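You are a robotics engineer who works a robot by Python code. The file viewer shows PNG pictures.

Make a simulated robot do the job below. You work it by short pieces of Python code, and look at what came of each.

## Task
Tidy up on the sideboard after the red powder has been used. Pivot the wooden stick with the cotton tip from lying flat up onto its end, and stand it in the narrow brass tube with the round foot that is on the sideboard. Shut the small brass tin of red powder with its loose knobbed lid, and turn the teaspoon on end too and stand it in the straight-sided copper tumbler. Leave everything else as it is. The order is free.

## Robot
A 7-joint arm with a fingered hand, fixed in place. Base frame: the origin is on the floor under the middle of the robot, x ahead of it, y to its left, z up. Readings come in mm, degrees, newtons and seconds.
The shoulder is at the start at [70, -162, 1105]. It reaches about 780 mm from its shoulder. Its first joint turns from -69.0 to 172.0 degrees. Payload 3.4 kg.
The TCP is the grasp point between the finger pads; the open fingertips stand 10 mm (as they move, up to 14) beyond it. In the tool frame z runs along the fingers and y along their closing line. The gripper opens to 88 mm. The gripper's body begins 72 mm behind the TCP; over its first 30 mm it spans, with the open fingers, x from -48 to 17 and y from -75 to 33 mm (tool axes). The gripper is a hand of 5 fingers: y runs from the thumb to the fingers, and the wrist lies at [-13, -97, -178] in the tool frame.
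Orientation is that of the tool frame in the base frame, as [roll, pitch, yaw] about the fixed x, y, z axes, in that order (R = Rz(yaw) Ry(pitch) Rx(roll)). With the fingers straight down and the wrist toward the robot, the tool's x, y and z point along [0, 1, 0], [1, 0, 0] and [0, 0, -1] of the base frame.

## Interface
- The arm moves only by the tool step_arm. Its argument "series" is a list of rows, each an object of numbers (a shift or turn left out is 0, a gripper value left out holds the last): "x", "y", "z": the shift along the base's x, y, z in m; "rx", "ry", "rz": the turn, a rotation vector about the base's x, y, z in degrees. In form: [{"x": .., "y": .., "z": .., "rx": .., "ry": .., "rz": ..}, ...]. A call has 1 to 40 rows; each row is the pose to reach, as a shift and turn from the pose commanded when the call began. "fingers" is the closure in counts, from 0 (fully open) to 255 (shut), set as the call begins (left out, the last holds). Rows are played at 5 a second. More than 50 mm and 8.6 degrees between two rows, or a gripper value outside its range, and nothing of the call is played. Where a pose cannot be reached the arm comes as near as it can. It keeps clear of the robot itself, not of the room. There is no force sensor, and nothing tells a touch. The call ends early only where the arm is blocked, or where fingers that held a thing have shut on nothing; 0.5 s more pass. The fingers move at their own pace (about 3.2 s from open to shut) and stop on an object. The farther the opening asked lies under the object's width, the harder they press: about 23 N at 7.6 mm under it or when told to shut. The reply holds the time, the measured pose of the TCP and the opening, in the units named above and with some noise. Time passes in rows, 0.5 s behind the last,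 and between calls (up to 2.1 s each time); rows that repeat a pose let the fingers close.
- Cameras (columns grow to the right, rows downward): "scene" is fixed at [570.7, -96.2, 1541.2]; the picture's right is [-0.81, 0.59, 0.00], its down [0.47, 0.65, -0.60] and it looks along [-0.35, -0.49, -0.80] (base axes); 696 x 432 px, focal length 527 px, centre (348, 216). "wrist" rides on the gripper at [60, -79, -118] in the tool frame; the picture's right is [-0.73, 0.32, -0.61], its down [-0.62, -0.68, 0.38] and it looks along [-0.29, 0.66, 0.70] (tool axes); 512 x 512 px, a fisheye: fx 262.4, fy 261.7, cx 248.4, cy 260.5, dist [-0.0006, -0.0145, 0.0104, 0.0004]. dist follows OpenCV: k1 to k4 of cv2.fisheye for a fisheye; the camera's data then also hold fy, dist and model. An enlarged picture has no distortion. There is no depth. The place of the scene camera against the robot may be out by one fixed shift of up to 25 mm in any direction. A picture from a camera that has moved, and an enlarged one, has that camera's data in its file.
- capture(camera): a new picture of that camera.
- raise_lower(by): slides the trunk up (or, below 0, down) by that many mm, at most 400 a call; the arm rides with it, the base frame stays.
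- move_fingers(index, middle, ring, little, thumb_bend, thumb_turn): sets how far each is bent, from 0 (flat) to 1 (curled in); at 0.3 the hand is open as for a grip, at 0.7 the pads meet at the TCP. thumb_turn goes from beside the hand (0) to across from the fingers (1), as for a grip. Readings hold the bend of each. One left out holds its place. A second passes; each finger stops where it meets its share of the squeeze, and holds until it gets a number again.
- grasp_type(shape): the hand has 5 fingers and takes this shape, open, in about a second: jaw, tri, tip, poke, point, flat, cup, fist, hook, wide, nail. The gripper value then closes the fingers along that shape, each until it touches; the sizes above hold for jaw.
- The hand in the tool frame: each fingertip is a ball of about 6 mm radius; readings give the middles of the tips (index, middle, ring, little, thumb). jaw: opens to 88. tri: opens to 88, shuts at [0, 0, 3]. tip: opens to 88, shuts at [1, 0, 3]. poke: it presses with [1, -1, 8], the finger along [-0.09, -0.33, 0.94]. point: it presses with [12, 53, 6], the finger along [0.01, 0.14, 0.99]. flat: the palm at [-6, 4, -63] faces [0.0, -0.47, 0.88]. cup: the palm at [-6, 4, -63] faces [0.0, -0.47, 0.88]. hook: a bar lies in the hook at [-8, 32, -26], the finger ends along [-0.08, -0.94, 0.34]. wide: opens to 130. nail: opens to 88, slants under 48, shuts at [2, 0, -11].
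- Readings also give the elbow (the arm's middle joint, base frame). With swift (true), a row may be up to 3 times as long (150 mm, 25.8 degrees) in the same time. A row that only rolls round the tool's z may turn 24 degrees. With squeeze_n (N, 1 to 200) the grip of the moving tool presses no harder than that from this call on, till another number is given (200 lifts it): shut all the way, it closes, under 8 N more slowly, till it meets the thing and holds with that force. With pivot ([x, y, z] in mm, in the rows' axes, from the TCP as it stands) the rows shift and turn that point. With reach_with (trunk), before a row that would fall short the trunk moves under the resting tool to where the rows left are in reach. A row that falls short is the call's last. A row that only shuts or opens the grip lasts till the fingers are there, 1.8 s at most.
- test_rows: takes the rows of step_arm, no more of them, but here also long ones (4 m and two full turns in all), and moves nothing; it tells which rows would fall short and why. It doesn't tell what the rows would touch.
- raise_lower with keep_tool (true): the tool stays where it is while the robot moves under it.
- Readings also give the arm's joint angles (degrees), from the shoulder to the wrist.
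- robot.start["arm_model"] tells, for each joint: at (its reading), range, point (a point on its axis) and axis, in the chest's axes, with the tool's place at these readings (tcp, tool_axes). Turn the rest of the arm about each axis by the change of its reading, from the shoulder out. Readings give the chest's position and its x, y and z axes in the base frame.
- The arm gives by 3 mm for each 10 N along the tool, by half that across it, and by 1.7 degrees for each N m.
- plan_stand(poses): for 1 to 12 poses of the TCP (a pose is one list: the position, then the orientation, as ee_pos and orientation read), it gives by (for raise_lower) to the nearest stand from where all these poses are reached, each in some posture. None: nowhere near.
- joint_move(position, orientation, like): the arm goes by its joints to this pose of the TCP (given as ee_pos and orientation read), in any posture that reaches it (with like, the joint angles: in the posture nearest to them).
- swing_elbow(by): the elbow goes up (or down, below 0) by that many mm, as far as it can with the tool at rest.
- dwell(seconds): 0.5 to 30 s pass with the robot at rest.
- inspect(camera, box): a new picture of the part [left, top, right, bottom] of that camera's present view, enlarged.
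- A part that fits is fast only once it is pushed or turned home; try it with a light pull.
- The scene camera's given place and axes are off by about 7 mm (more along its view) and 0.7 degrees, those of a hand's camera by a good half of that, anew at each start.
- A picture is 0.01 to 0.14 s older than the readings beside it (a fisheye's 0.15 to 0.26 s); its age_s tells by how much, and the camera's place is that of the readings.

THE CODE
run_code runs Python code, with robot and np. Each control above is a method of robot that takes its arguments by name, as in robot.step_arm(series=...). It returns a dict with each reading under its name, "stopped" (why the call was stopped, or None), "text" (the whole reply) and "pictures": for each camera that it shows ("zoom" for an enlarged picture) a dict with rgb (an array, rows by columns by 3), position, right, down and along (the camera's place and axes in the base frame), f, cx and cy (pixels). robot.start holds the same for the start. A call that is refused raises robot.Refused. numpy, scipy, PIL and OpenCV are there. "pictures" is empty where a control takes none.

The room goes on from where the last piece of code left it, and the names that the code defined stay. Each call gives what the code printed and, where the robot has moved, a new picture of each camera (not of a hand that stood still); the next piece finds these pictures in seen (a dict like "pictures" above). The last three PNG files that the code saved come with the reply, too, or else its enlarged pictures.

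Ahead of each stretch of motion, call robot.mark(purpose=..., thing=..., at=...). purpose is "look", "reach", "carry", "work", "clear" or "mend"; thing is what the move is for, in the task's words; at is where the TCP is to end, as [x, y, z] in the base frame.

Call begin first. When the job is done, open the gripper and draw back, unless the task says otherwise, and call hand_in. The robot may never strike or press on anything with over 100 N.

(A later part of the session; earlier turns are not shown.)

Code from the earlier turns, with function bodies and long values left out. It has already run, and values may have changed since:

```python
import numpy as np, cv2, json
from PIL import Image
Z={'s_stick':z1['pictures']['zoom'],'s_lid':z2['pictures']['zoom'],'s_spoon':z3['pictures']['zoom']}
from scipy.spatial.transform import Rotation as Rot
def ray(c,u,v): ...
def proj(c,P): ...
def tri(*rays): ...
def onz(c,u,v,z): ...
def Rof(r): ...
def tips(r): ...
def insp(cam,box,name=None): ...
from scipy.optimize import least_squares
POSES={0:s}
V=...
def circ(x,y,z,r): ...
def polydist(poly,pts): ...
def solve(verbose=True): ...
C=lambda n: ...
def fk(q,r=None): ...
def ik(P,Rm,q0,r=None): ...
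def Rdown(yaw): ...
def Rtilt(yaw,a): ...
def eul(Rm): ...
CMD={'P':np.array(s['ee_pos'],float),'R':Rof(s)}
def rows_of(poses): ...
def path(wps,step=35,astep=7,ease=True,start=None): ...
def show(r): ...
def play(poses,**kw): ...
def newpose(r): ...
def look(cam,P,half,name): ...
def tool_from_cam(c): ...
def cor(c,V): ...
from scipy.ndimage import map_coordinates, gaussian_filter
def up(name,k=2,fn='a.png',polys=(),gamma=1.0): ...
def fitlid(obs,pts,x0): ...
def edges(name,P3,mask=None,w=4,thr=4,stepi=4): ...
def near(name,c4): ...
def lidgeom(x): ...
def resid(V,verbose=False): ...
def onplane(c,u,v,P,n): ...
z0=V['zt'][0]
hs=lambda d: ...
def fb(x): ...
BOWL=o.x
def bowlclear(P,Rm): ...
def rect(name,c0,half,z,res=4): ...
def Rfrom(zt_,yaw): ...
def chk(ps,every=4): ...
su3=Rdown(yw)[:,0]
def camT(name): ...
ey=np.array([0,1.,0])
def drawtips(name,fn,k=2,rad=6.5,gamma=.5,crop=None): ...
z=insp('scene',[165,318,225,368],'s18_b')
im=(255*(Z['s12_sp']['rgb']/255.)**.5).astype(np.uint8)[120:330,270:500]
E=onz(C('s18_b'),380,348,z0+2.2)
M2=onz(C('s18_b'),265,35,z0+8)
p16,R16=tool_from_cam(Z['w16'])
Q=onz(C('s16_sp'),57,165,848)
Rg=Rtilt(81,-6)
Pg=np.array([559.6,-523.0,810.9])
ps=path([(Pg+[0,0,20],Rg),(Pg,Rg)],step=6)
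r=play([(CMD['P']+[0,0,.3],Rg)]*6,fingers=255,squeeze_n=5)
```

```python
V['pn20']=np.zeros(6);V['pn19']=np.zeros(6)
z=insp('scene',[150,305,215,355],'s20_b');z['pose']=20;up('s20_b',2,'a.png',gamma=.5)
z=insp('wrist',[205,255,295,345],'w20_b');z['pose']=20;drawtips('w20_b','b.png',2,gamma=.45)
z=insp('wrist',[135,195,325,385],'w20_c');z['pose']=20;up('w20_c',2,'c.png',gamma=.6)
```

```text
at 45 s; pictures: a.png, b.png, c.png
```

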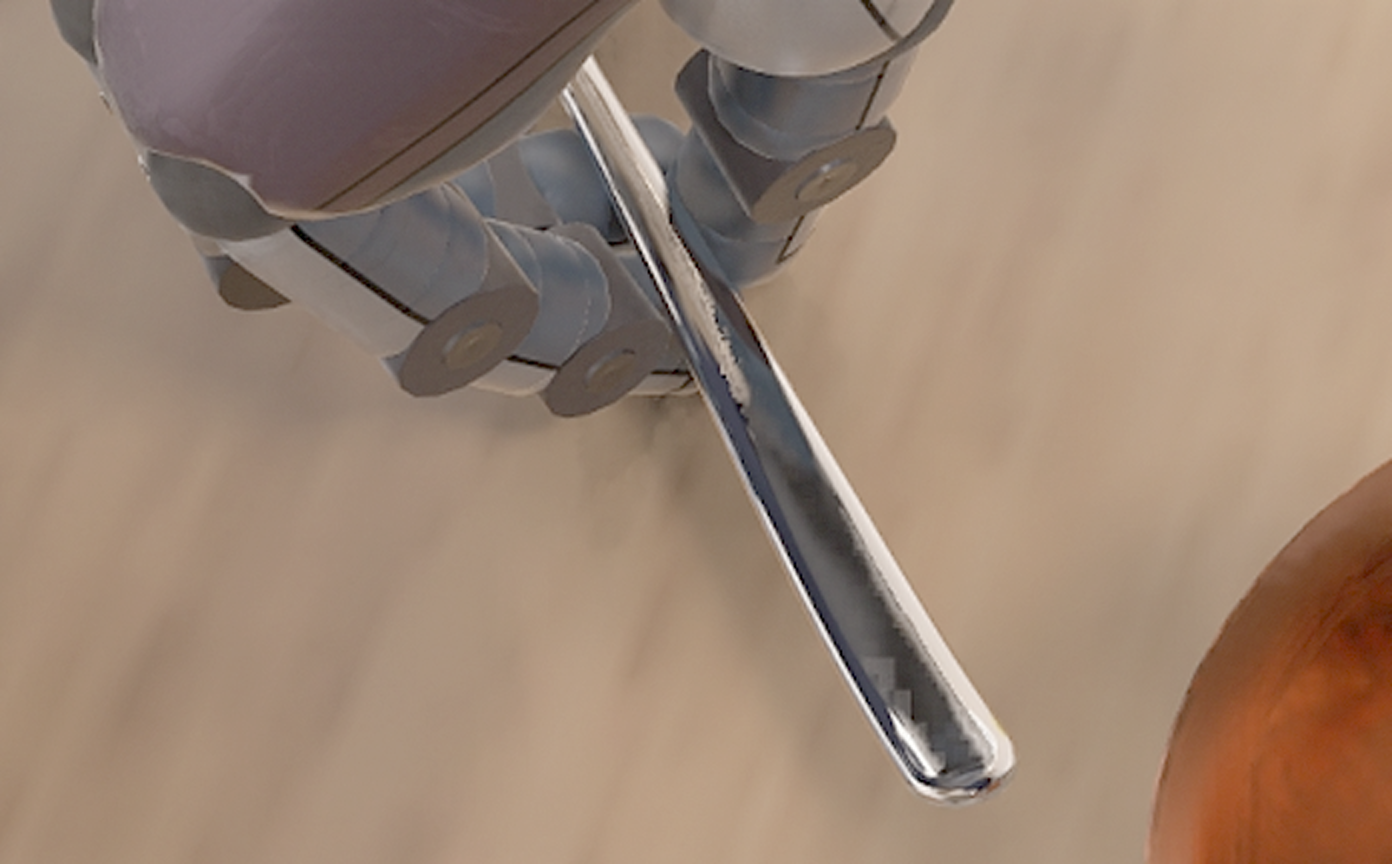

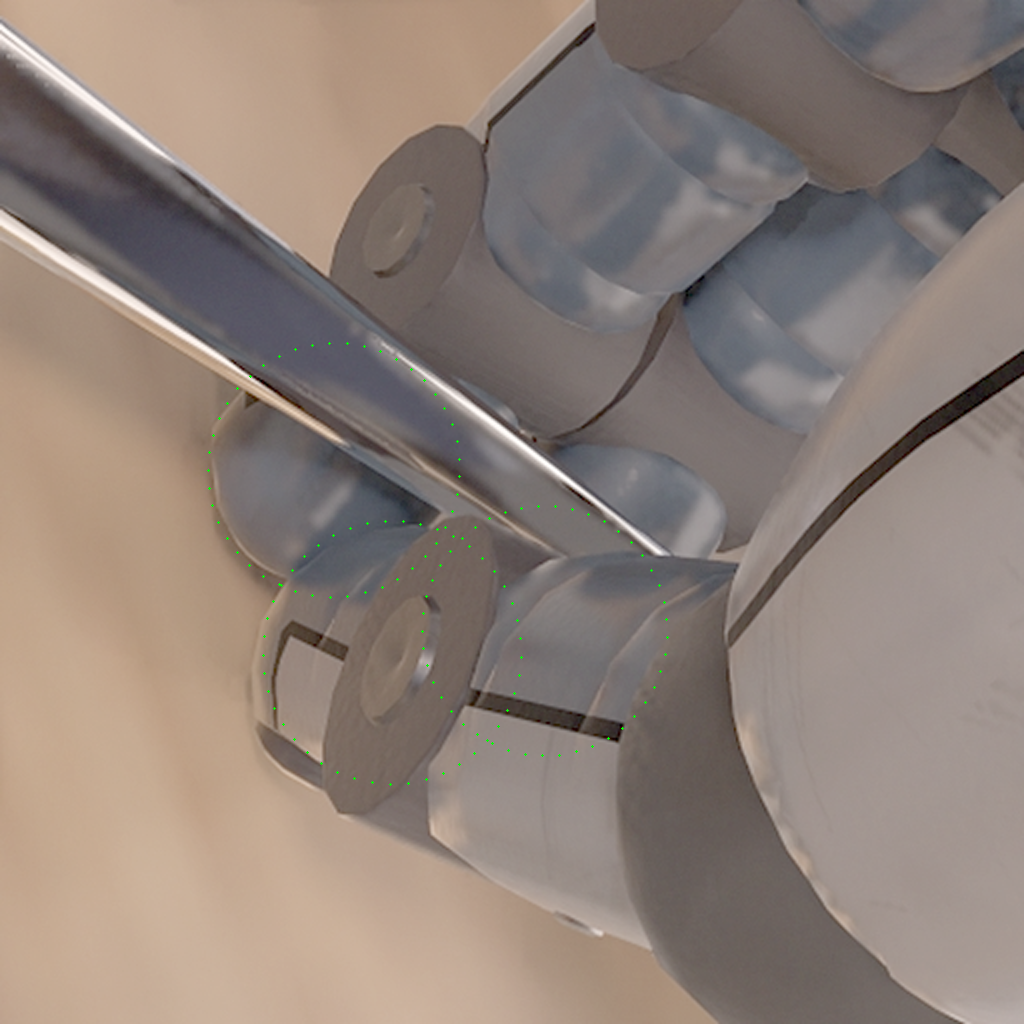

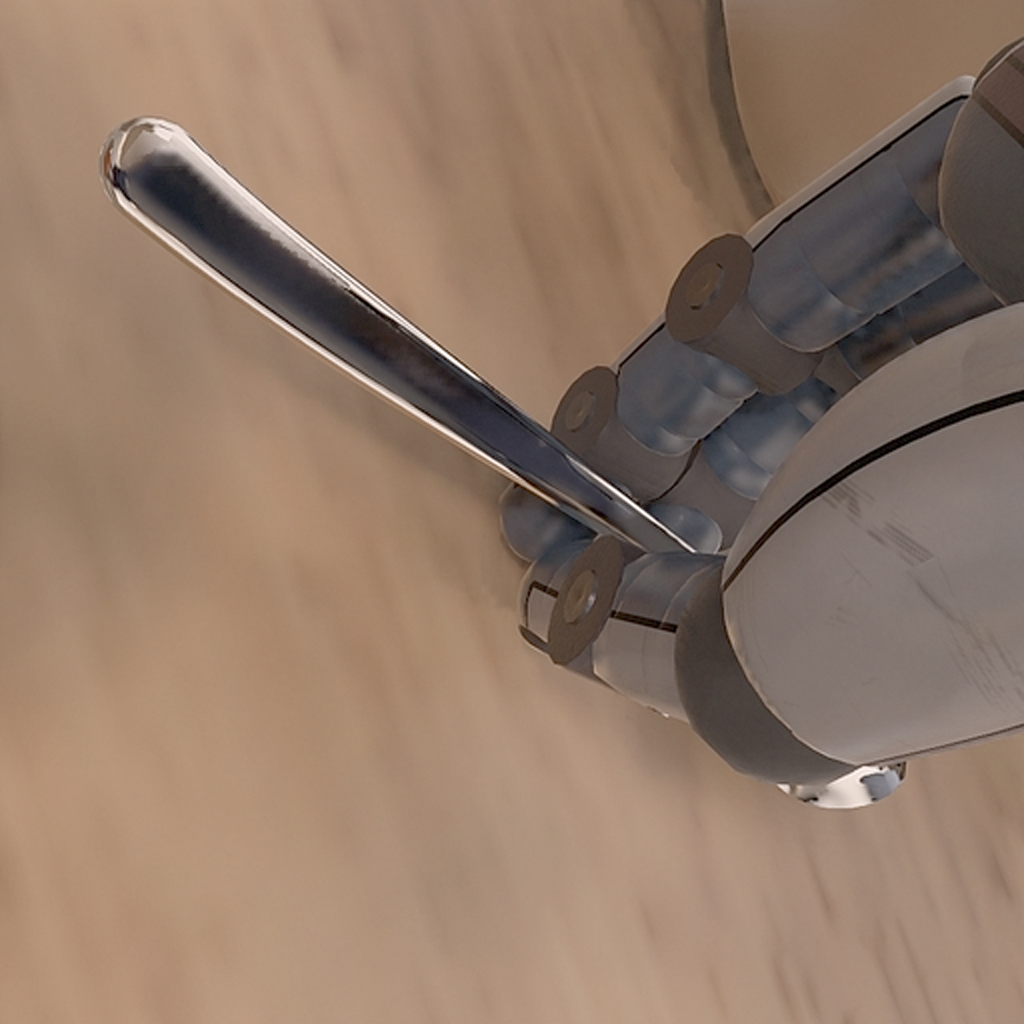

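```python
p20,R20=tool_from_cam(Z['w20'])
def T20(P): return R20.T@(P-p20)
for lab,a,b in [('end',(57,66),(487,398)),('index DIP',(290,204),(304,184)),('thumb IP',(290,298),(413,88)),('index PIP',(353,142),(236,173))]:
    P,e=tri(ray(C('w20_c'),*a),ray(C('s20_b'),*b));print(lab,P,T20(P),e[0])
cs=C('s20_b');o1,d1=ray(cs,296,52);o2,d2=ray(cs,472,372);nn=np.cross(d1,d2)
for a in [(100,110),(175,170),(250,221),(320,265)]:
    P=onplane(C('w20_c'),*a,o1,nn);print(a,P,T20(P))
print('before');cs=C('s19_sp');o1,d1=ray(cs,332,108);o2,d2=ray(cs,447,410);nn=np.cross(d1,d2)
for a in [(20,78),(100,135),(200,206),(250,240),(295,270)]:
    P=onplane(C('w19_sp'),*a,o1,nn);print(a,P,T20(P))
for lab,a,b in [('index',(243,150),(288,239)),('middle',(302,194),(264,175)),('thumb',(210,300),(421,146))]:
    P,e=tri(ray(C('w19_sp'),*a),ray(cs,*b));print(lab,T20(P))
A=Z['w19']['rgb'][200:400,120:340];B=Z['w20']['rgb'][200:400,120:340]
Image.fromarray(cv2.resize(np.hstack([A,B]),None,fx=3,fy=3,interpolation=cv2.INTER_CUBIC)).save('a.png')
print('bowl edge before',onz(C('w19_sp'),440,452,812))
for zz in (812,816,820,824): print(zz,onz(C('w20_sp'),425,391,zz))
```

```text
end [ 560.44 -450.12  827.8 ] [ 69.04 -12.35 -24.41] 0.6964966417127453
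index DIP [ 568.5  -504.57  824.7 ] [ 17.17   4.05 -15.51] 0.057763685186334575
thumb IP [ 545.54 -506.14  831.39] [ 11.35 -18.4  -21.57] 0.19825174928054767
index PIP [ 576.76 -502.72  842.77] [ 18.25  11.91 -33.81] 0.13676804148827784
(100, 110) [ 560.05 -460.48  825.68] [ 59.05 -11.13 -21.17]
(175, 170) [ 559.78 -478.04  823.76] [ 41.98  -8.68 -17.32]
(250, 221) [ 559.49 -496.7   824.17] [ 23.56  -6.08 -15.69]
(320, 265) [ 559.19 -515.56  825.74] [  4.83  -3.45 -15.17]
before
(20, 78) [ 561.81 -474.94  808.42] [47.04 -7.14 -2.46]
(100, 135) [ 559.8  -489.22  810.45] [32.49 -6.92 -2.87]
(200, 206) [ 557.1  -508.38  813.24] [12.95 -6.62 -3.5 ]
(250, 240) [ 555.68 -518.22  815.1 ] [ 2.86 -6.5  -4.24]
(295, 270) [ 554.37 -527.25  816.98] [-6.42 -6.4  -5.09]
index [ 8.95  9.62 -0.6 ]
middle [-5.16  9.93 -0.96]
thumb [  4.44 -19.31  -4.75]
bowl edge before [ 541.25 -575.01  812.  ]
812 [ 550.38 -569.84  812.  ]
816 [ 548.37 -565.01  816.  ]
820 [ 546.37 -560.17  820.  ]
824 [ 544.36 -555.33  824.  ]
at 45 s; pictures: a.png
```

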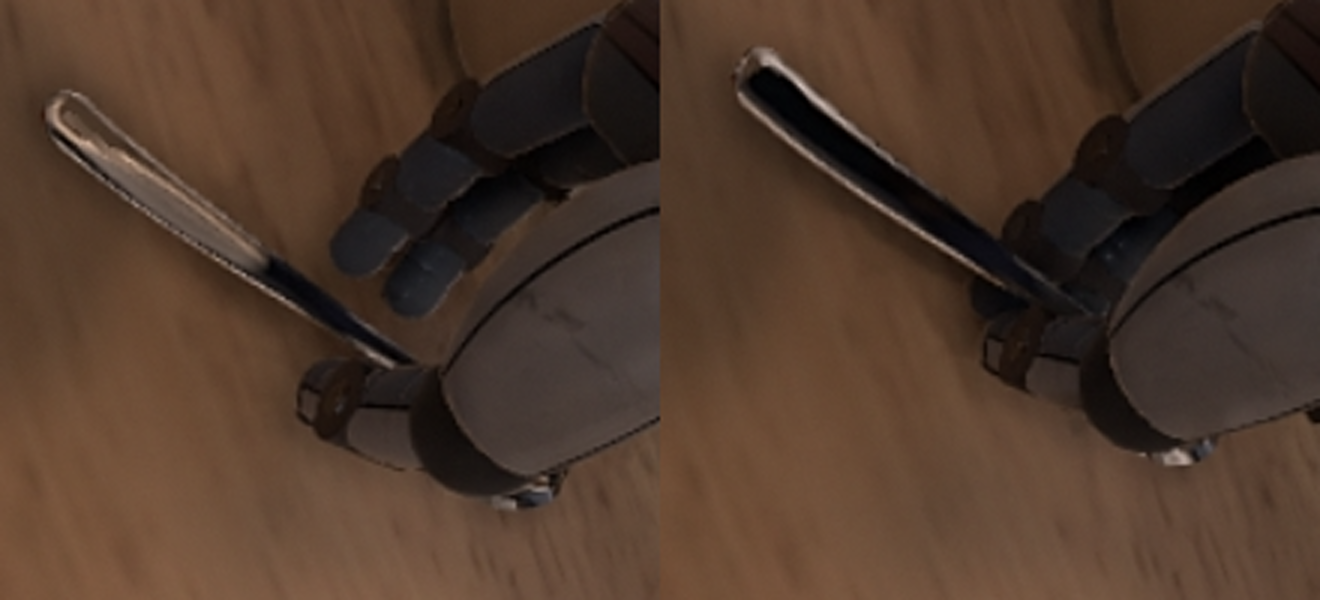

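```python
pinT=np.array([0,1,-11.]);tipT=np.array([-67,10,-9.])
TC=np.array([*V['tumb'][:2],0])+[2,0,0]
def poseat(yaw,tilt,rr,zz):
    Rm=Rtilt(yaw,tilt);u=Rdown(yaw)[:,0];n=Rdown(yaw)[:,1]
    return TC+rr*u-5*n+[0,0,zz]-Rm@pinT,Rm
for yw in (81,70):
    print('yaw',yw)
    ps=path([(CMD['P']+[0,0,40],Rg),(CMD['P']+[-3,25,78],Rtilt(81,-4)),poseat(yw,0,40,905),poseat(yw,28,34,897),poseat(yw,55,26,893)],step=12,astep=4)
    chk(ps,3)
```

```text
yaw 81
0 [ 560. -523.  817.] [ 46.  57. -30.  56.  58. -56.  -7.] 0.0 el [ 218. -413.  995.] wr [ 465. -502.  996.] tip [ 559. -589.  833.]
3 [ 560. -523.  852.] [ 49.  59. -30.  59.  58. -61.  -6.] 0.0 el [ 217. -419. 1008.] wr [ 465. -502. 1030.] tip [ 559. -589.  868.]
6 [ 557. -505.  886.] [ 50.  61. -29.  65.  59. -66.  -1.] 0.0 el [ 212. -425. 1017.] wr [ 462. -488. 1064.] tip [ 557. -572.  900.]
9 [ 552. -475.  891.] [ 47.  63. -29.  74.  58. -68.   7.] 0.0 el [ 201. -429. 1015.] wr [ 456. -462. 1069.] tip [ 552. -542.  904.]
12 [ 542. -431.  893.] [ 43.  64. -29.  86.  56. -70.  18.] 0.0 el [ 190. -434. 1012.] wr [ 445. -421. 1071.] tip [ 541. -498.  904.]
15 [ 531. -387.  894.] [ 41.  64. -29.  96.  54. -73.  27.] 0.0 el [ 185. -434. 1008.] wr [ 434. -380. 1072.] tip [ 530. -454.  904.]
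18 [ 523. -358.  894.] [ 40.  64. -29. 102.  52. -76.  33.] 0.0 el [ 185. -433. 1005.] wr [ 426. -354. 1072.] tip [ 523. -425.  903.]
21 [ 522. -354.  893.] [ 37.  65. -26. 101.  58. -71.  33.] 0.0 el [ 176. -437. 1005.] wr [ 421. -370. 1069.] tip [ 521. -422.  895.]
24 [ 522. -354.  889.] [ 31.  67. -21.  96.  70. -63.  29.] 0.0 el [ 161. -441. 1003.] wr [ 416. -405. 1055.] tip [ 521. -421.  878.]
27 [ 522. -355.  887.] [ 25.  66. -15.  91.  83. -58.  23.] 0.0 el [ 151. -441.  995.] wr [ 411. -437. 1036.] tip [ 522. -418.  862.]
30 [ 522. -356.  887.] [ 21.  63.  -9.  84.  95. -56.  15.] 0.0 el [ 147. -436.  979.] wr [ 406. -466. 1012.] tip [ 523. -413.  849.]
33 [ 521. -358.  887.] [ 19.  59.  -3.  77. 106. -59.   8.] 0.0 el [ 149. -425.  958.] wr [ 402. -491.  983.] tip [ 524. -407.  839.]
34 [ 521. -359.  887.] [ 19.  58.  -3.  76. 107. -60.   7.] 0.0 el [ 150. -423.  955.] wr [ 402. -495.  978.] tip [ 524. -405.  837.]
every row is in reach
fingertips at the last pose, as now bent (base frame): [[526.0, -351.0, 890.0], [525.0, -360.0, 880.0], [509.0, -411.0, 900.0], [507.0, -421.0, 894.0], [518.0, -356.0, 886.0]]
yaw 70
0 [ 560. -523.  817.] [ 46.  57. -30.  56.  58. -56.  -7.] 0.0 el [ 218. -413.  995.] wr [ 465. -502.  996.] tip [ 559. -589.  833.]
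3 [ 560. -523.  852.] [ 49.  59. -30.  59.  58. -61.  -6.] 0.0 el [ 217. -419. 1007.] wr [ 465. -502. 1030.] tip [ 559. -589.  868.]
6 [ 557. -505.  886.] [ 50.  61. -29.  65.  59. -66.  -1.] 0.0 el [ 212. -425. 1017.] wr [ 462. -489. 1064.] tip [ 557. -572.  900.]
9 [ 553. -475.  891.] [ 47.  62. -29.  75.  57. -69.   9.] 0.0 el [ 202. -429. 1015.] wr [ 457. -459. 1069.] tip [ 550. -542.  904.]
12 [ 545. -431.  893.] [ 44.  63. -29.  87.  53. -72.  23.] 0.0 el [ 194. -431. 1010.] wr [ 449. -413. 1071.] tip [ 539. -498.  904.]
15 [ 536. -387.  894.] [ 42.  62. -30.  96.  48. -77.  35.] 0.0 el [ 194. -428. 1003.] wr [ 441. -368. 1071.] tip [ 527. -454.  904.]
18 [ 531. -358.  894.] [ 43.  61. -32. 102.  46. -81.  43.] 0.0 el [ 198. -426. 1001.] wr [ 435. -338. 1072.] tip [ 518. -425.  903.]
21 [ 530. -355.  893.] [ 40.  64. -31. 102.  51. -75.  47.] 0.0 el [ 186. -433. 1005.] wr [ 427. -352. 1068.] tip [ 516. -422.  895.]
24 [ 530. -355.  889.] [ 33.  67. -25. 100.  61. -64.  46.] 0.0 el [ 164. -442. 1006.] wr [ 415. -385. 1055.] tip [ 516. -421.  877.]
27 [ 529. -355.  887.] [ 25.  69. -20.  96.  72. -52.  43.] 0.0 el [ 145. -447. 1006.] wr [ 404. -415. 1035.] tip [ 517. -418.  862.]
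30 [ 529. -357.  887.] [ 17.  69. -13.  92.  86. -44.  35.] 0.0 el [ 132. -447.  997.] wr [ 394. -443. 1012.] tip [ 519. -413.  849.]
33 [ 528. -359.  887.] [ 11.  64.  -5.  87. 100. -43.  24.] 0.0 el [ 125. -438.  971.] wr [ 386. -466.  983.] tip [ 521. -407.  839.]
34 [ 528. -359.  887.] [ 10.  63.  -3.  86. 102. -43.  22.] 0.0 el [ 125. -435.  966.] wr [ 385. -470.  978.] tip [ 522. -406.  837.]
every row is in reach
fingertips at the last pose, as now bent (base frame): [[534.0, -353.0, 890.0], [531.0, -361.0, 880.0], [505.0, -408.0, 900.0], [502.0, -417.0, 894.0], [526.0, -356.0, 886.0]]
at 45 s; pictures: scene, wrist
```

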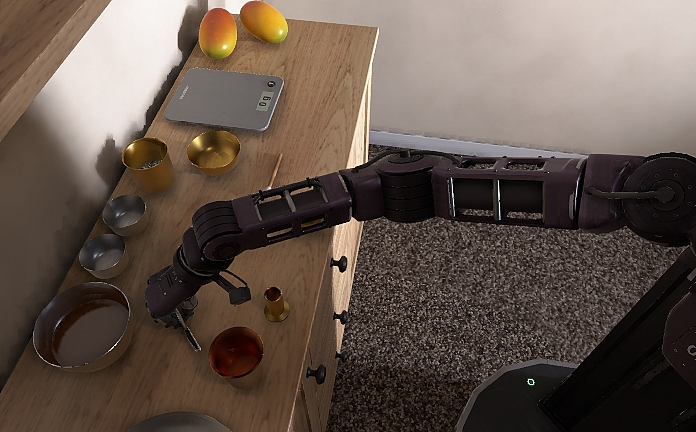

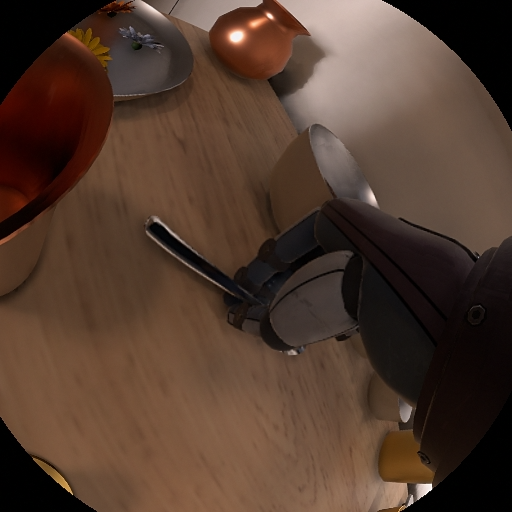

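```python
P0=CMD['P'].copy()
robot.mark(purpose='carry',thing='teaspoon',at=[521.0,-359.0,887.0])
r=play([(P0+[0,0,d],Rg) for d in (2,5,10,15,19)]);newpose(r)
def wshot(name,box,fn,k=1,gamma=.6):
    i=max(POSES)
    if 'w%d'%i not in Z: Z['w%d'%i]=dict(robot.capture(camera='wrist')['pictures']['wrist'],cam='wrist',pose=i)
    z=insp('wrist',box,name);z['pose']=i;up(name,k,fn,gamma=gamma)
wshot('w21_c',[135,195,325,385],'a.png',2)
look('scene',CMD['P']+20*su3+[0,0,10],50,'s21_sp');up('s21_sp',1,'b.png',gamma=.6)
Image.fromarray((255*((Z['w21_c']['rgb']/2+Z['w20_c']['rgb']/2)/255)**.6).astype(np.uint8)).save('c.png')
```

```text
{'stopped': None, 't': 46.4, 'ee_pos': [560.8, -523.2, 829.1], 'orientation': [-180.0, 6.1, 81.0], 'opening': 0.2, 'bend': [0.71, 0.71, 0.99, 1.0, 0.71, 1.0], 'fingertips': [[7.3, 3.2, 2.4], [-7.6, 3.3, 2.9], [-20.4, -4.8, -50.1], [-31.1, -6.0, -55.6], [0.2, -5.2, 2.3]], 'joint angles': [46.8, 57.6, -30.1, 57.5, 57.5, -57.8, -5.6], 'elbow': [216.9, -415.6, 999.2], 'chest position': [0.2, -2.4, 1102.4]}
at 46 s; pictures: scene, wrist, a.png, b.png, c.png
```

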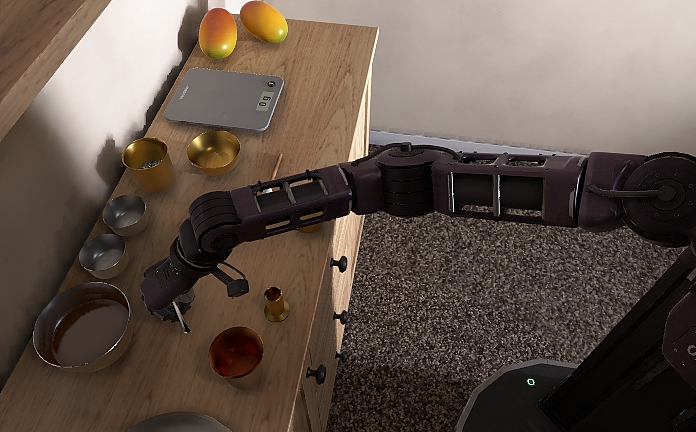

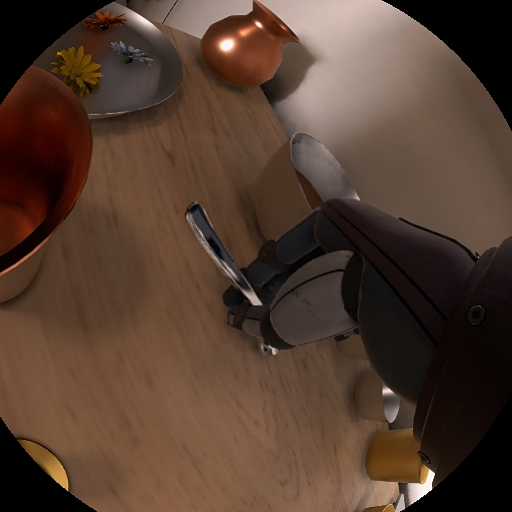

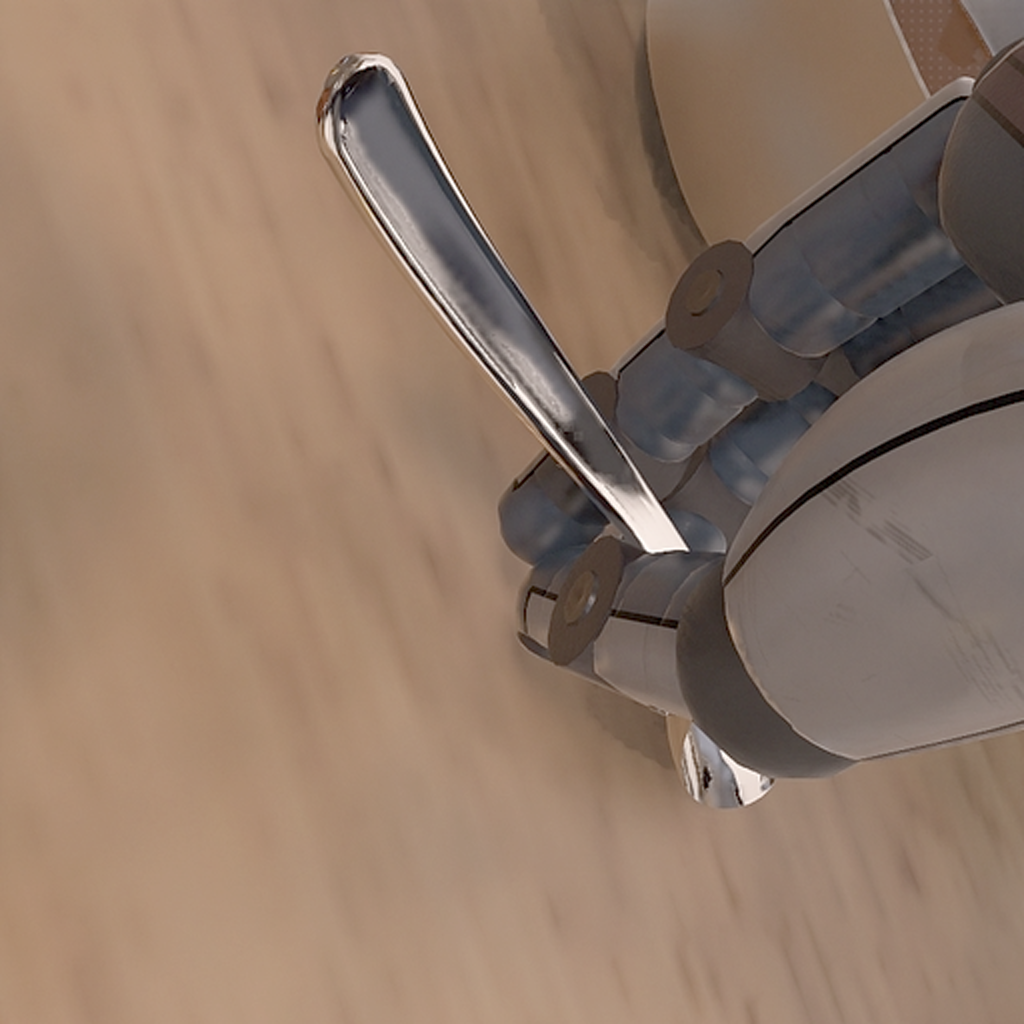

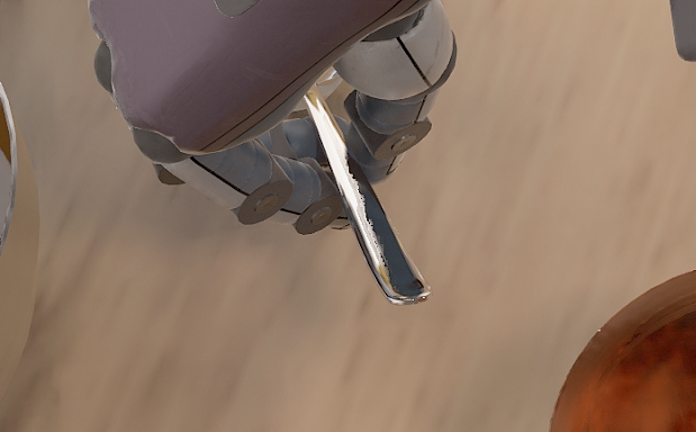

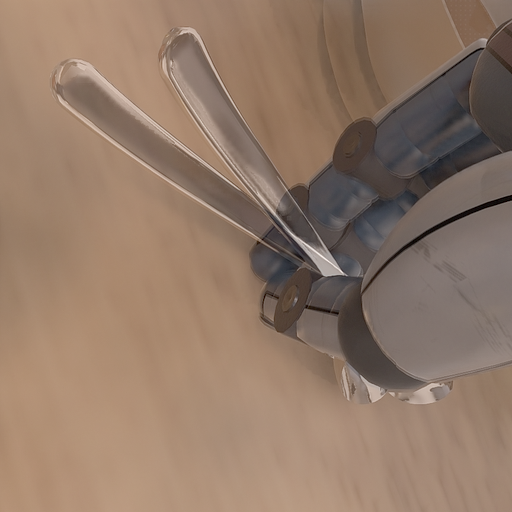

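```python
P0=CMD['P'].copy()
Rg2=Rtilt(83,-10)@Rot.from_euler('x',-4,degrees=True).as_matrix();print(Rg2)
robot.mark(purpose='mend',thing='teaspoon',at=[561.0,-514.0,811.2])
r=play([(P0-[0,0,d],Rg) for d in (4,10,15,18.5)])
P1=np.array([560.8,-514.5,811.7])
r=play([(CMD['P'],Rg)]*3+path([(P1,Rg2)],step=4,astep=3,ease=False),fingers=205);newpose(r)
look('wrist',CMD['P'],40,'w22_sp');look('scene',CMD['P']+20*su3,50,'s22_sp')
print(CMD['P'],tool_from_cam(Z['w22_sp'])[0])
```

```text
[[ 0.12  0.99  0.05]
 [ 0.98 -0.11 -0.18]
 [-0.17  0.07 -0.98]]
{'stopped': None, 't': 47.5, 'ee_pos': [561.7, -521.3, 812.1], 'orientation': [-180.0, 6.1, 81.1], 'opening': 0.2, 'bend': [0.71, 0.71, 0.99, 1.0, 0.71, 1.0], 'fingertips': [[7.3, 3.2, 2.4], [-7.6, 3.3, 2.9], [-20.4, -4.8, -50.1], [-31.1, -6.0, -55.6], [0.2, -5.2, 2.3]], 'joint angles': [45.5, 56.3, -30.1, 55.6, 57.3, -55.3, -6.4], 'elbow': [218.8, -413.9, 994.0], 'chest position': [0.3, -2.4, 1102.4]}
{'stopped': None, 't': 49.9, 'ee_pos': [561.3, -512.3, 811.1], 'orientation': [176.0, 9.8, 83.0], 'opening': 16.7, 'bend': [0.62, 0.62, 0.95, 0.96, 0.63, 1.0], 'fingertips': [[6.8, 15.4, 3.5], [-7.8, 15.3, 3.3], [-20.3, -5.9, -45.8], [-31.5, -6.7, -52.3], [-0.8, -14.7, 3.3]], 'joint angles': [40.0, 58.8, -29.7, 64.0, 54.1, -50.8, -2.1], 'elbow': [200.6, -417.2, 986.9], 'chest position': [0.2, -2.4, 1102.4]}
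[ 560.8 -514.5  811.7] [ 560.35 -514.9   813.04]
at 50 s; pictures: scene, wrist, 185_zoom.png, 186_zoom.png
```

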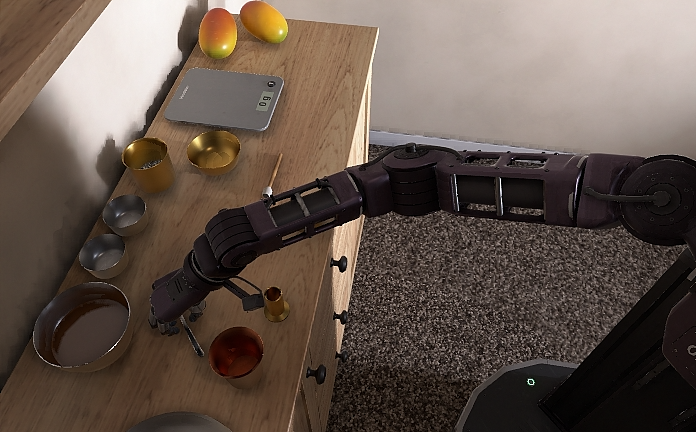

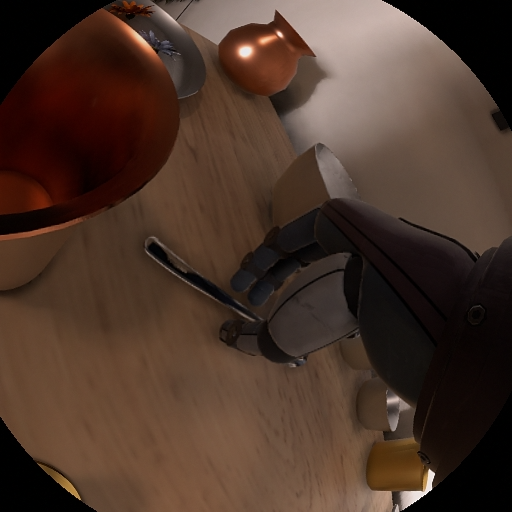

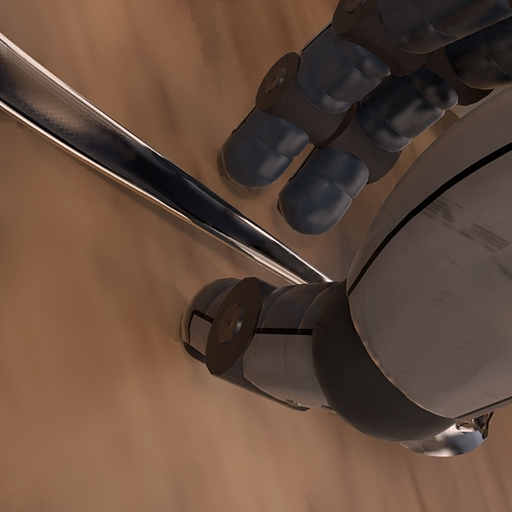

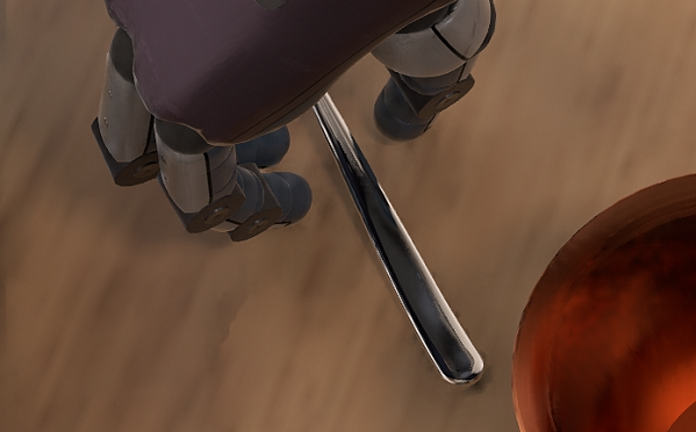

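```python
V['pn22']=np.zeros(6)
def gray(n): 
    g=Z[n]['rgb'].astype(float).mean(2);g=np.log(g+5);return gaussian_filter(g,1.0)-gaussian_filter(g,5)
def fitpose_rim(i,mask):
    n='w%d'%i;k='pn%d'%i;V[k]=np.zeros(6);P3=circ(*V['tumb'])
    for w in (22,8,4):
        e=edges(n,P3,mask,w=w,thr=5,stepi=2)
        def f(x):
            V[k]=x;return np.r_[polydist(proj(C(n),P3),e),x/np.array([2,2,2,.1,.1,.1])]
        o=least_squares(f,V[k],loss='soft_l1',f_scale=.5);V[k]=o.x
    print(i,len(e),V[k],'med res',np.median(np.abs(o.fun)))
for i in (16,17,19,20,22): fitpose_rim(i,lambda u,v:np.hypot(u-248,v-260)<270)
ends={16:('s16_sp',448,430),17:('s17_sp',455,419),19:('s18_b',380,348),20:('s18_b',380,348),22:('s22_sp',468,383)}
for i in (16,17,19,20,22):
    p,R_=tool_from_cam(Z['w%d'%i]);c=C('w%d'%i);dRm=Rot.from_rotvec(V['pn%d'%i][3:],degrees=True).as_matrix();p=c['position']+dRm@(p+V['pn%d'%i][:3]-c['position']);R_=dRm@R_
    Ei=onz(C(ends[i][0]),*ends[i][1:],z0+2.2);out=[]
    for t in [(7.5,6,3.3),(-7.5,6,3.3),(0,-8.5,2.5)]:
        W=p+R_@t;d=np.linalg.norm((W-Ei)[:2]);out.append((round(d,1),round(W[2]-z0-hs(d),1)))
    print(i,p,'read',POSES[i]['ee_pos'],'end',Ei,[(float(a),float(b)) for a,b in out])
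M2=onz(C('s22_sp'),335,125,z0+9.5);print(np.degrees(np.arctan2(*(Ei-M2)[1::-1])))
up('w22',2,'a.png',[(circ(*V['tumb']),(0,255,0))])
```

```text
16 38 [-2.21  1.11 -0.38 -0.01 -0.    0.  ] med res 0.23435062239662205
17 38 [-2.32  0.9  -1.61 -0.01 -0.    0.  ] med res 0.2574524981477987
19 26 [-3.83  0.27  1.69 -0.   -0.    0.  ] med res 0.4244279054522918
20 27 [-3.9  -0.13  0.14 -0.   -0.    0.  ] med res 0.37116201393117365
22 36 [-2.53  0.09 -1.25 -0.04  0.    0.  ] med res 0.47024832959099455
16 [ 559.83 -507.32  811.27] read [562.8, -507.6, 810.6] end [ 567.53 -452.87  803.02] [(48.6, -1.2), (63.3, -1.5), (56.0, -0.7)]
17 [ 559.79 -507.51  811.2 ] read [562.9, -507.1, 810.8] end [ 565.29 -452.07  803.02] [(49.6, -1.5), (64.2, -1.8), (56.4, -0.8)]
19 [ 557.4  -522.56  812.84] read [560.3, -521.3, 810.1] end [ 564.86 -451.83  803.02] [(64.7, -2.4), (79.4, -3.4), (71.5, -2.0)]
20 [ 557.69 -522.64  811.34] read [560.7, -521.0, 810.2] end [ 564.86 -451.83  803.02] [(64.7, -3.9), (79.5, -4.9), (71.5, -3.5)]
22 [ 557.82 -514.88  811.83] read [561.3, -512.3, 811.1] end [ 559.73 -450.65  803.02] [(58.4, -2.3), (72.9, -2.3), (64.6, -2.3)]
87.683699096639
at 50 s; pictures: a.png
```

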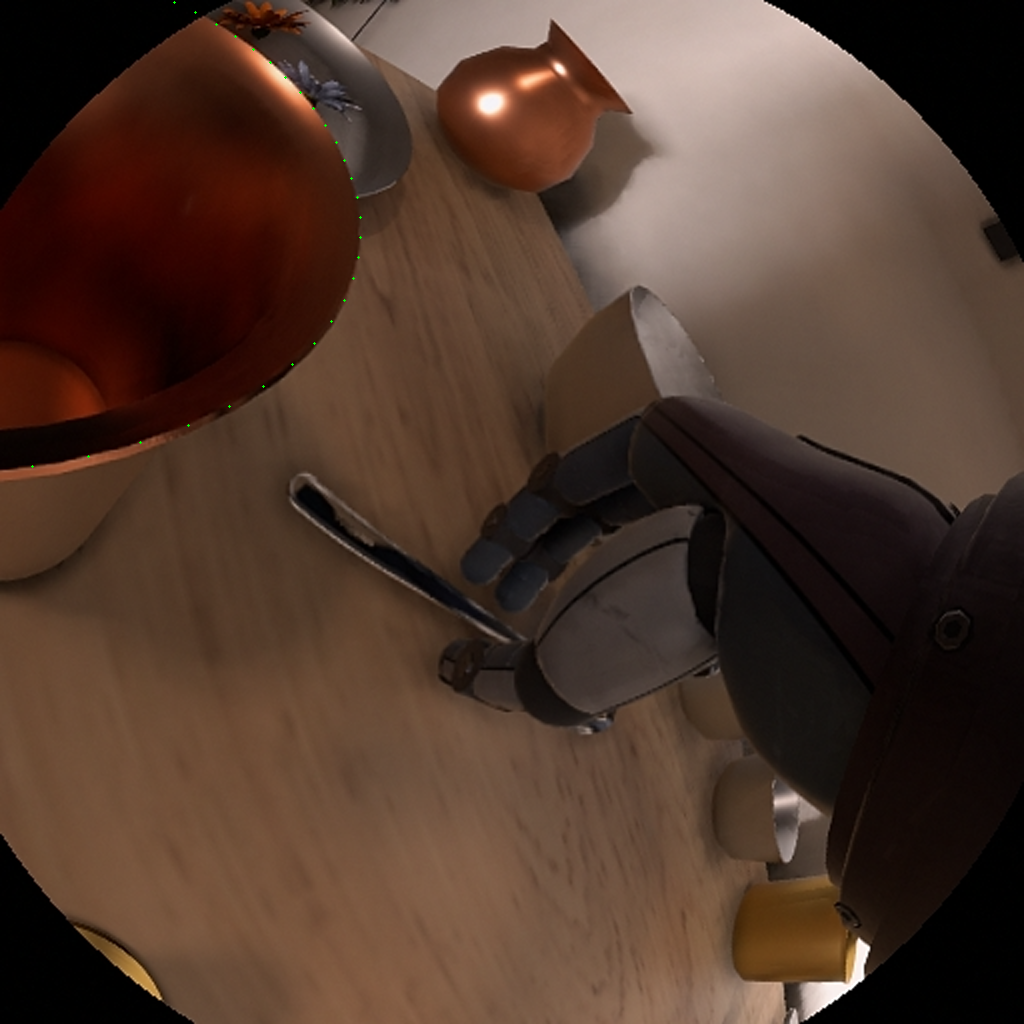

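```python
Rg3=Rtilt(87,-10)@Rot.from_euler('x',-6,degrees=True).as_matrix()
P1=CMD['P']+[0.3,0,-0.3];print('cam',P1+Rg3@np.array([58,-77,-112]))
r=play([(P1,Rg3)]*5,fingers=255,squeeze_n=5);newpose(r)
wshot('w23_c',[135,195,325,385],'a.png',2)
look('scene',CMD['P']+20*su3,50,'s23_sp');up('s23_sp',2,'b.png',gamma=.6)
print(CMD['P'],tool_from_cam(Z['w23_c'])[0])
```

```text
cam [ 476.86 -434.92  903.1 ]
{'stopped': None, 't': 51.3, 'ee_pos': [561.2, -514.6, 811.6], 'orientation': [174.0, 10.0, 86.7], 'opening': 1.5, 'bend': [0.71, 0.71, 0.98, 0.99, 0.72, 1.0], 'fingertips': [[7.1, 4.0, 2.4], [-8.7, 4.0, 1.5], [-21.3, -5.2, -49.9], [-29.8, -6.8, -55.0], [-0.3, -2.7, 1.4]], 'joint angles': [38.1, 59.6, -28.7, 64.0, 58.7, -47.2, -8.3], 'elbow': [193.0, -419.5, 986.1], 'chest position': [0.1, -2.4, 1102.4]}
[ 561.1 -514.5  811.4] [ 561.26 -515.36  811.96]
at 51 s; pictures: scene, wrist, a.png, b.png
```

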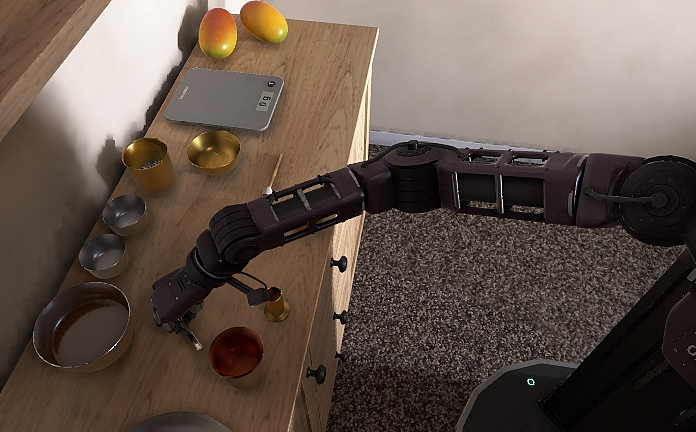

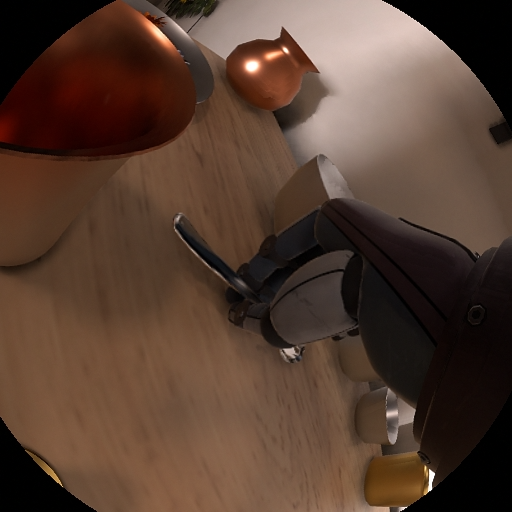

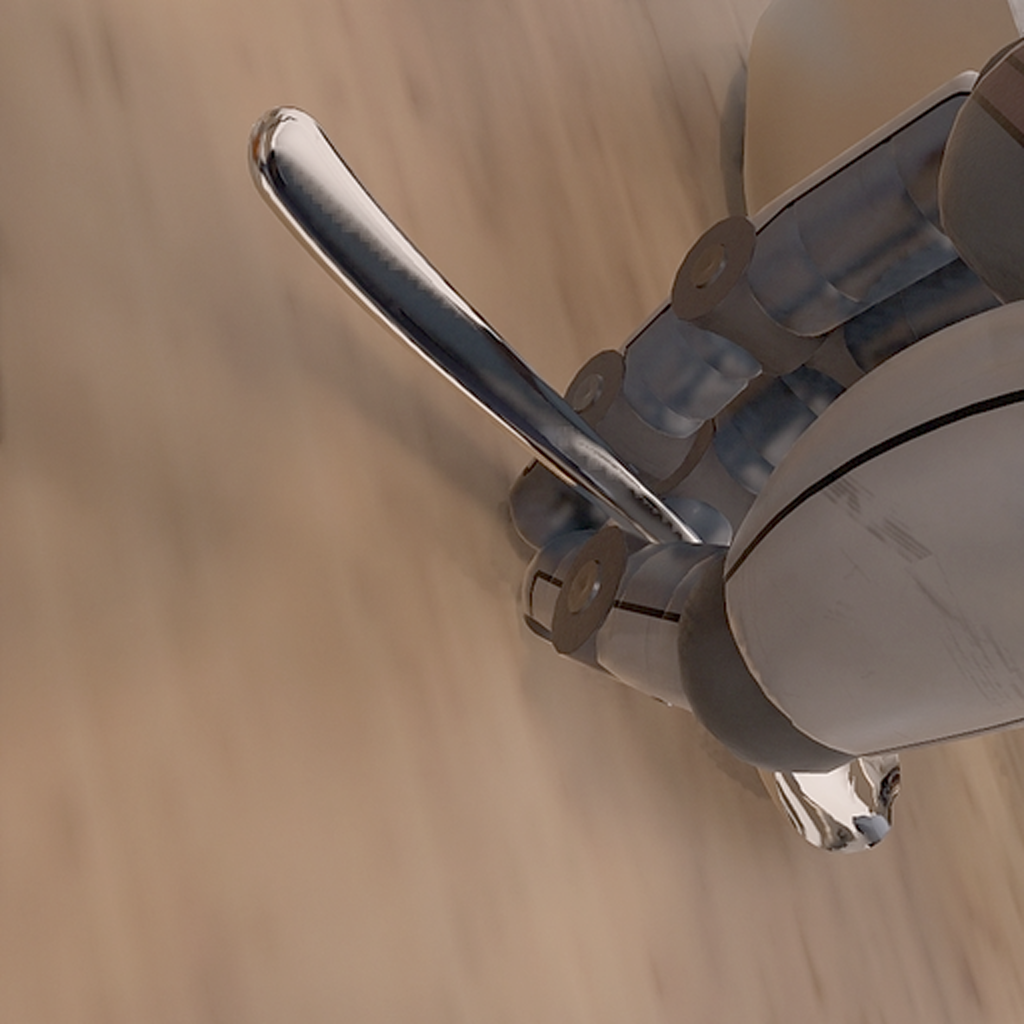

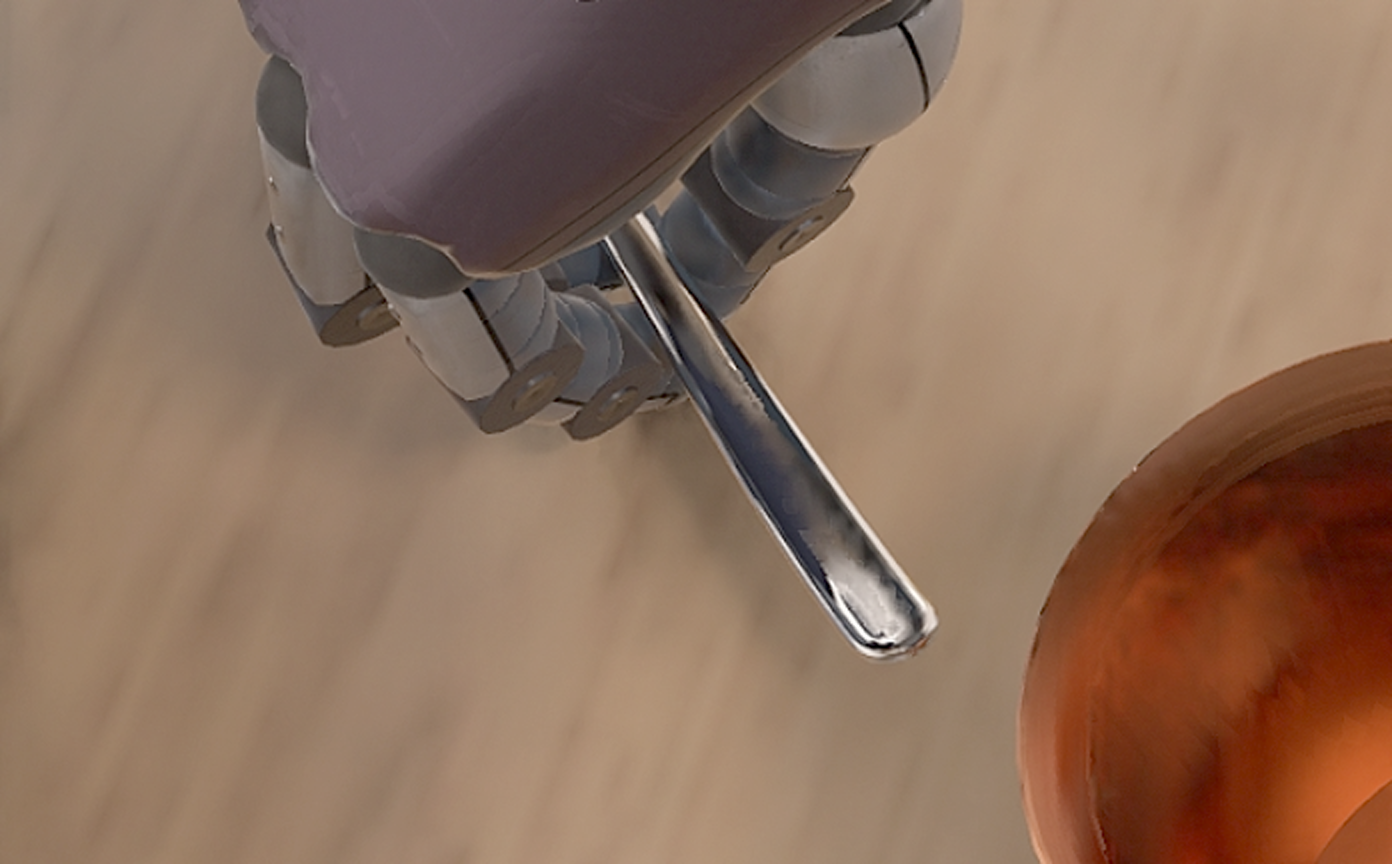

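```python
u4=Rdown(88)[:,0];n4=Rdown(88)[:,1]
P1=CMD['P']-13*u4+[0,0,4.8]
Rg4=Rtilt(88,-9.5)@Rot.from_euler('x',-5,degrees=True).as_matrix()
robot.mark(purpose='mend',thing='teaspoon',at=P1.tolist())
r=play([(CMD['P'],Rg3)]*4+path([(P1,Rg4)],step=5,ease=False),fingers=205);newpose(r)
look('wrist',CMD['P'],40,'w24_sp');look('scene',CMD['P']+25*su3,52,'s24_sp')
print(CMD['P'],tool_from_cam(Z['w24_sp'])[0])
```

```text
{'stopped': None, 't': 53.7, 'ee_pos': [562.3, -526.2, 817.3], 'orientation': [174.8, 9.3, 88.0], 'opening': 15.3, 'bend': [0.62, 0.62, 0.95, 0.96, 0.63, 1.0], 'fingertips': [[7.6, 14.1, 3.5], [-7.1, 14.3, 3.1], [-21.1, -6.3, -46.7], [-30.8, -6.7, -52.0], [-0.1, -16.4, 3.6]], 'joint angles': [41.2, 58.9, -28.5, 58.7, 62.9, -48.7, -15.6], 'elbow': [199.9, -419.8, 991.9], 'chest position': [1.7, -2.8, 1103.0]}
[ 560.65 -527.49  816.2 ] [ 562.08 -529.1   817.37]
at 54 s; pictures: scene, wrist, 195_zoom.png, 196_zoom.png
```

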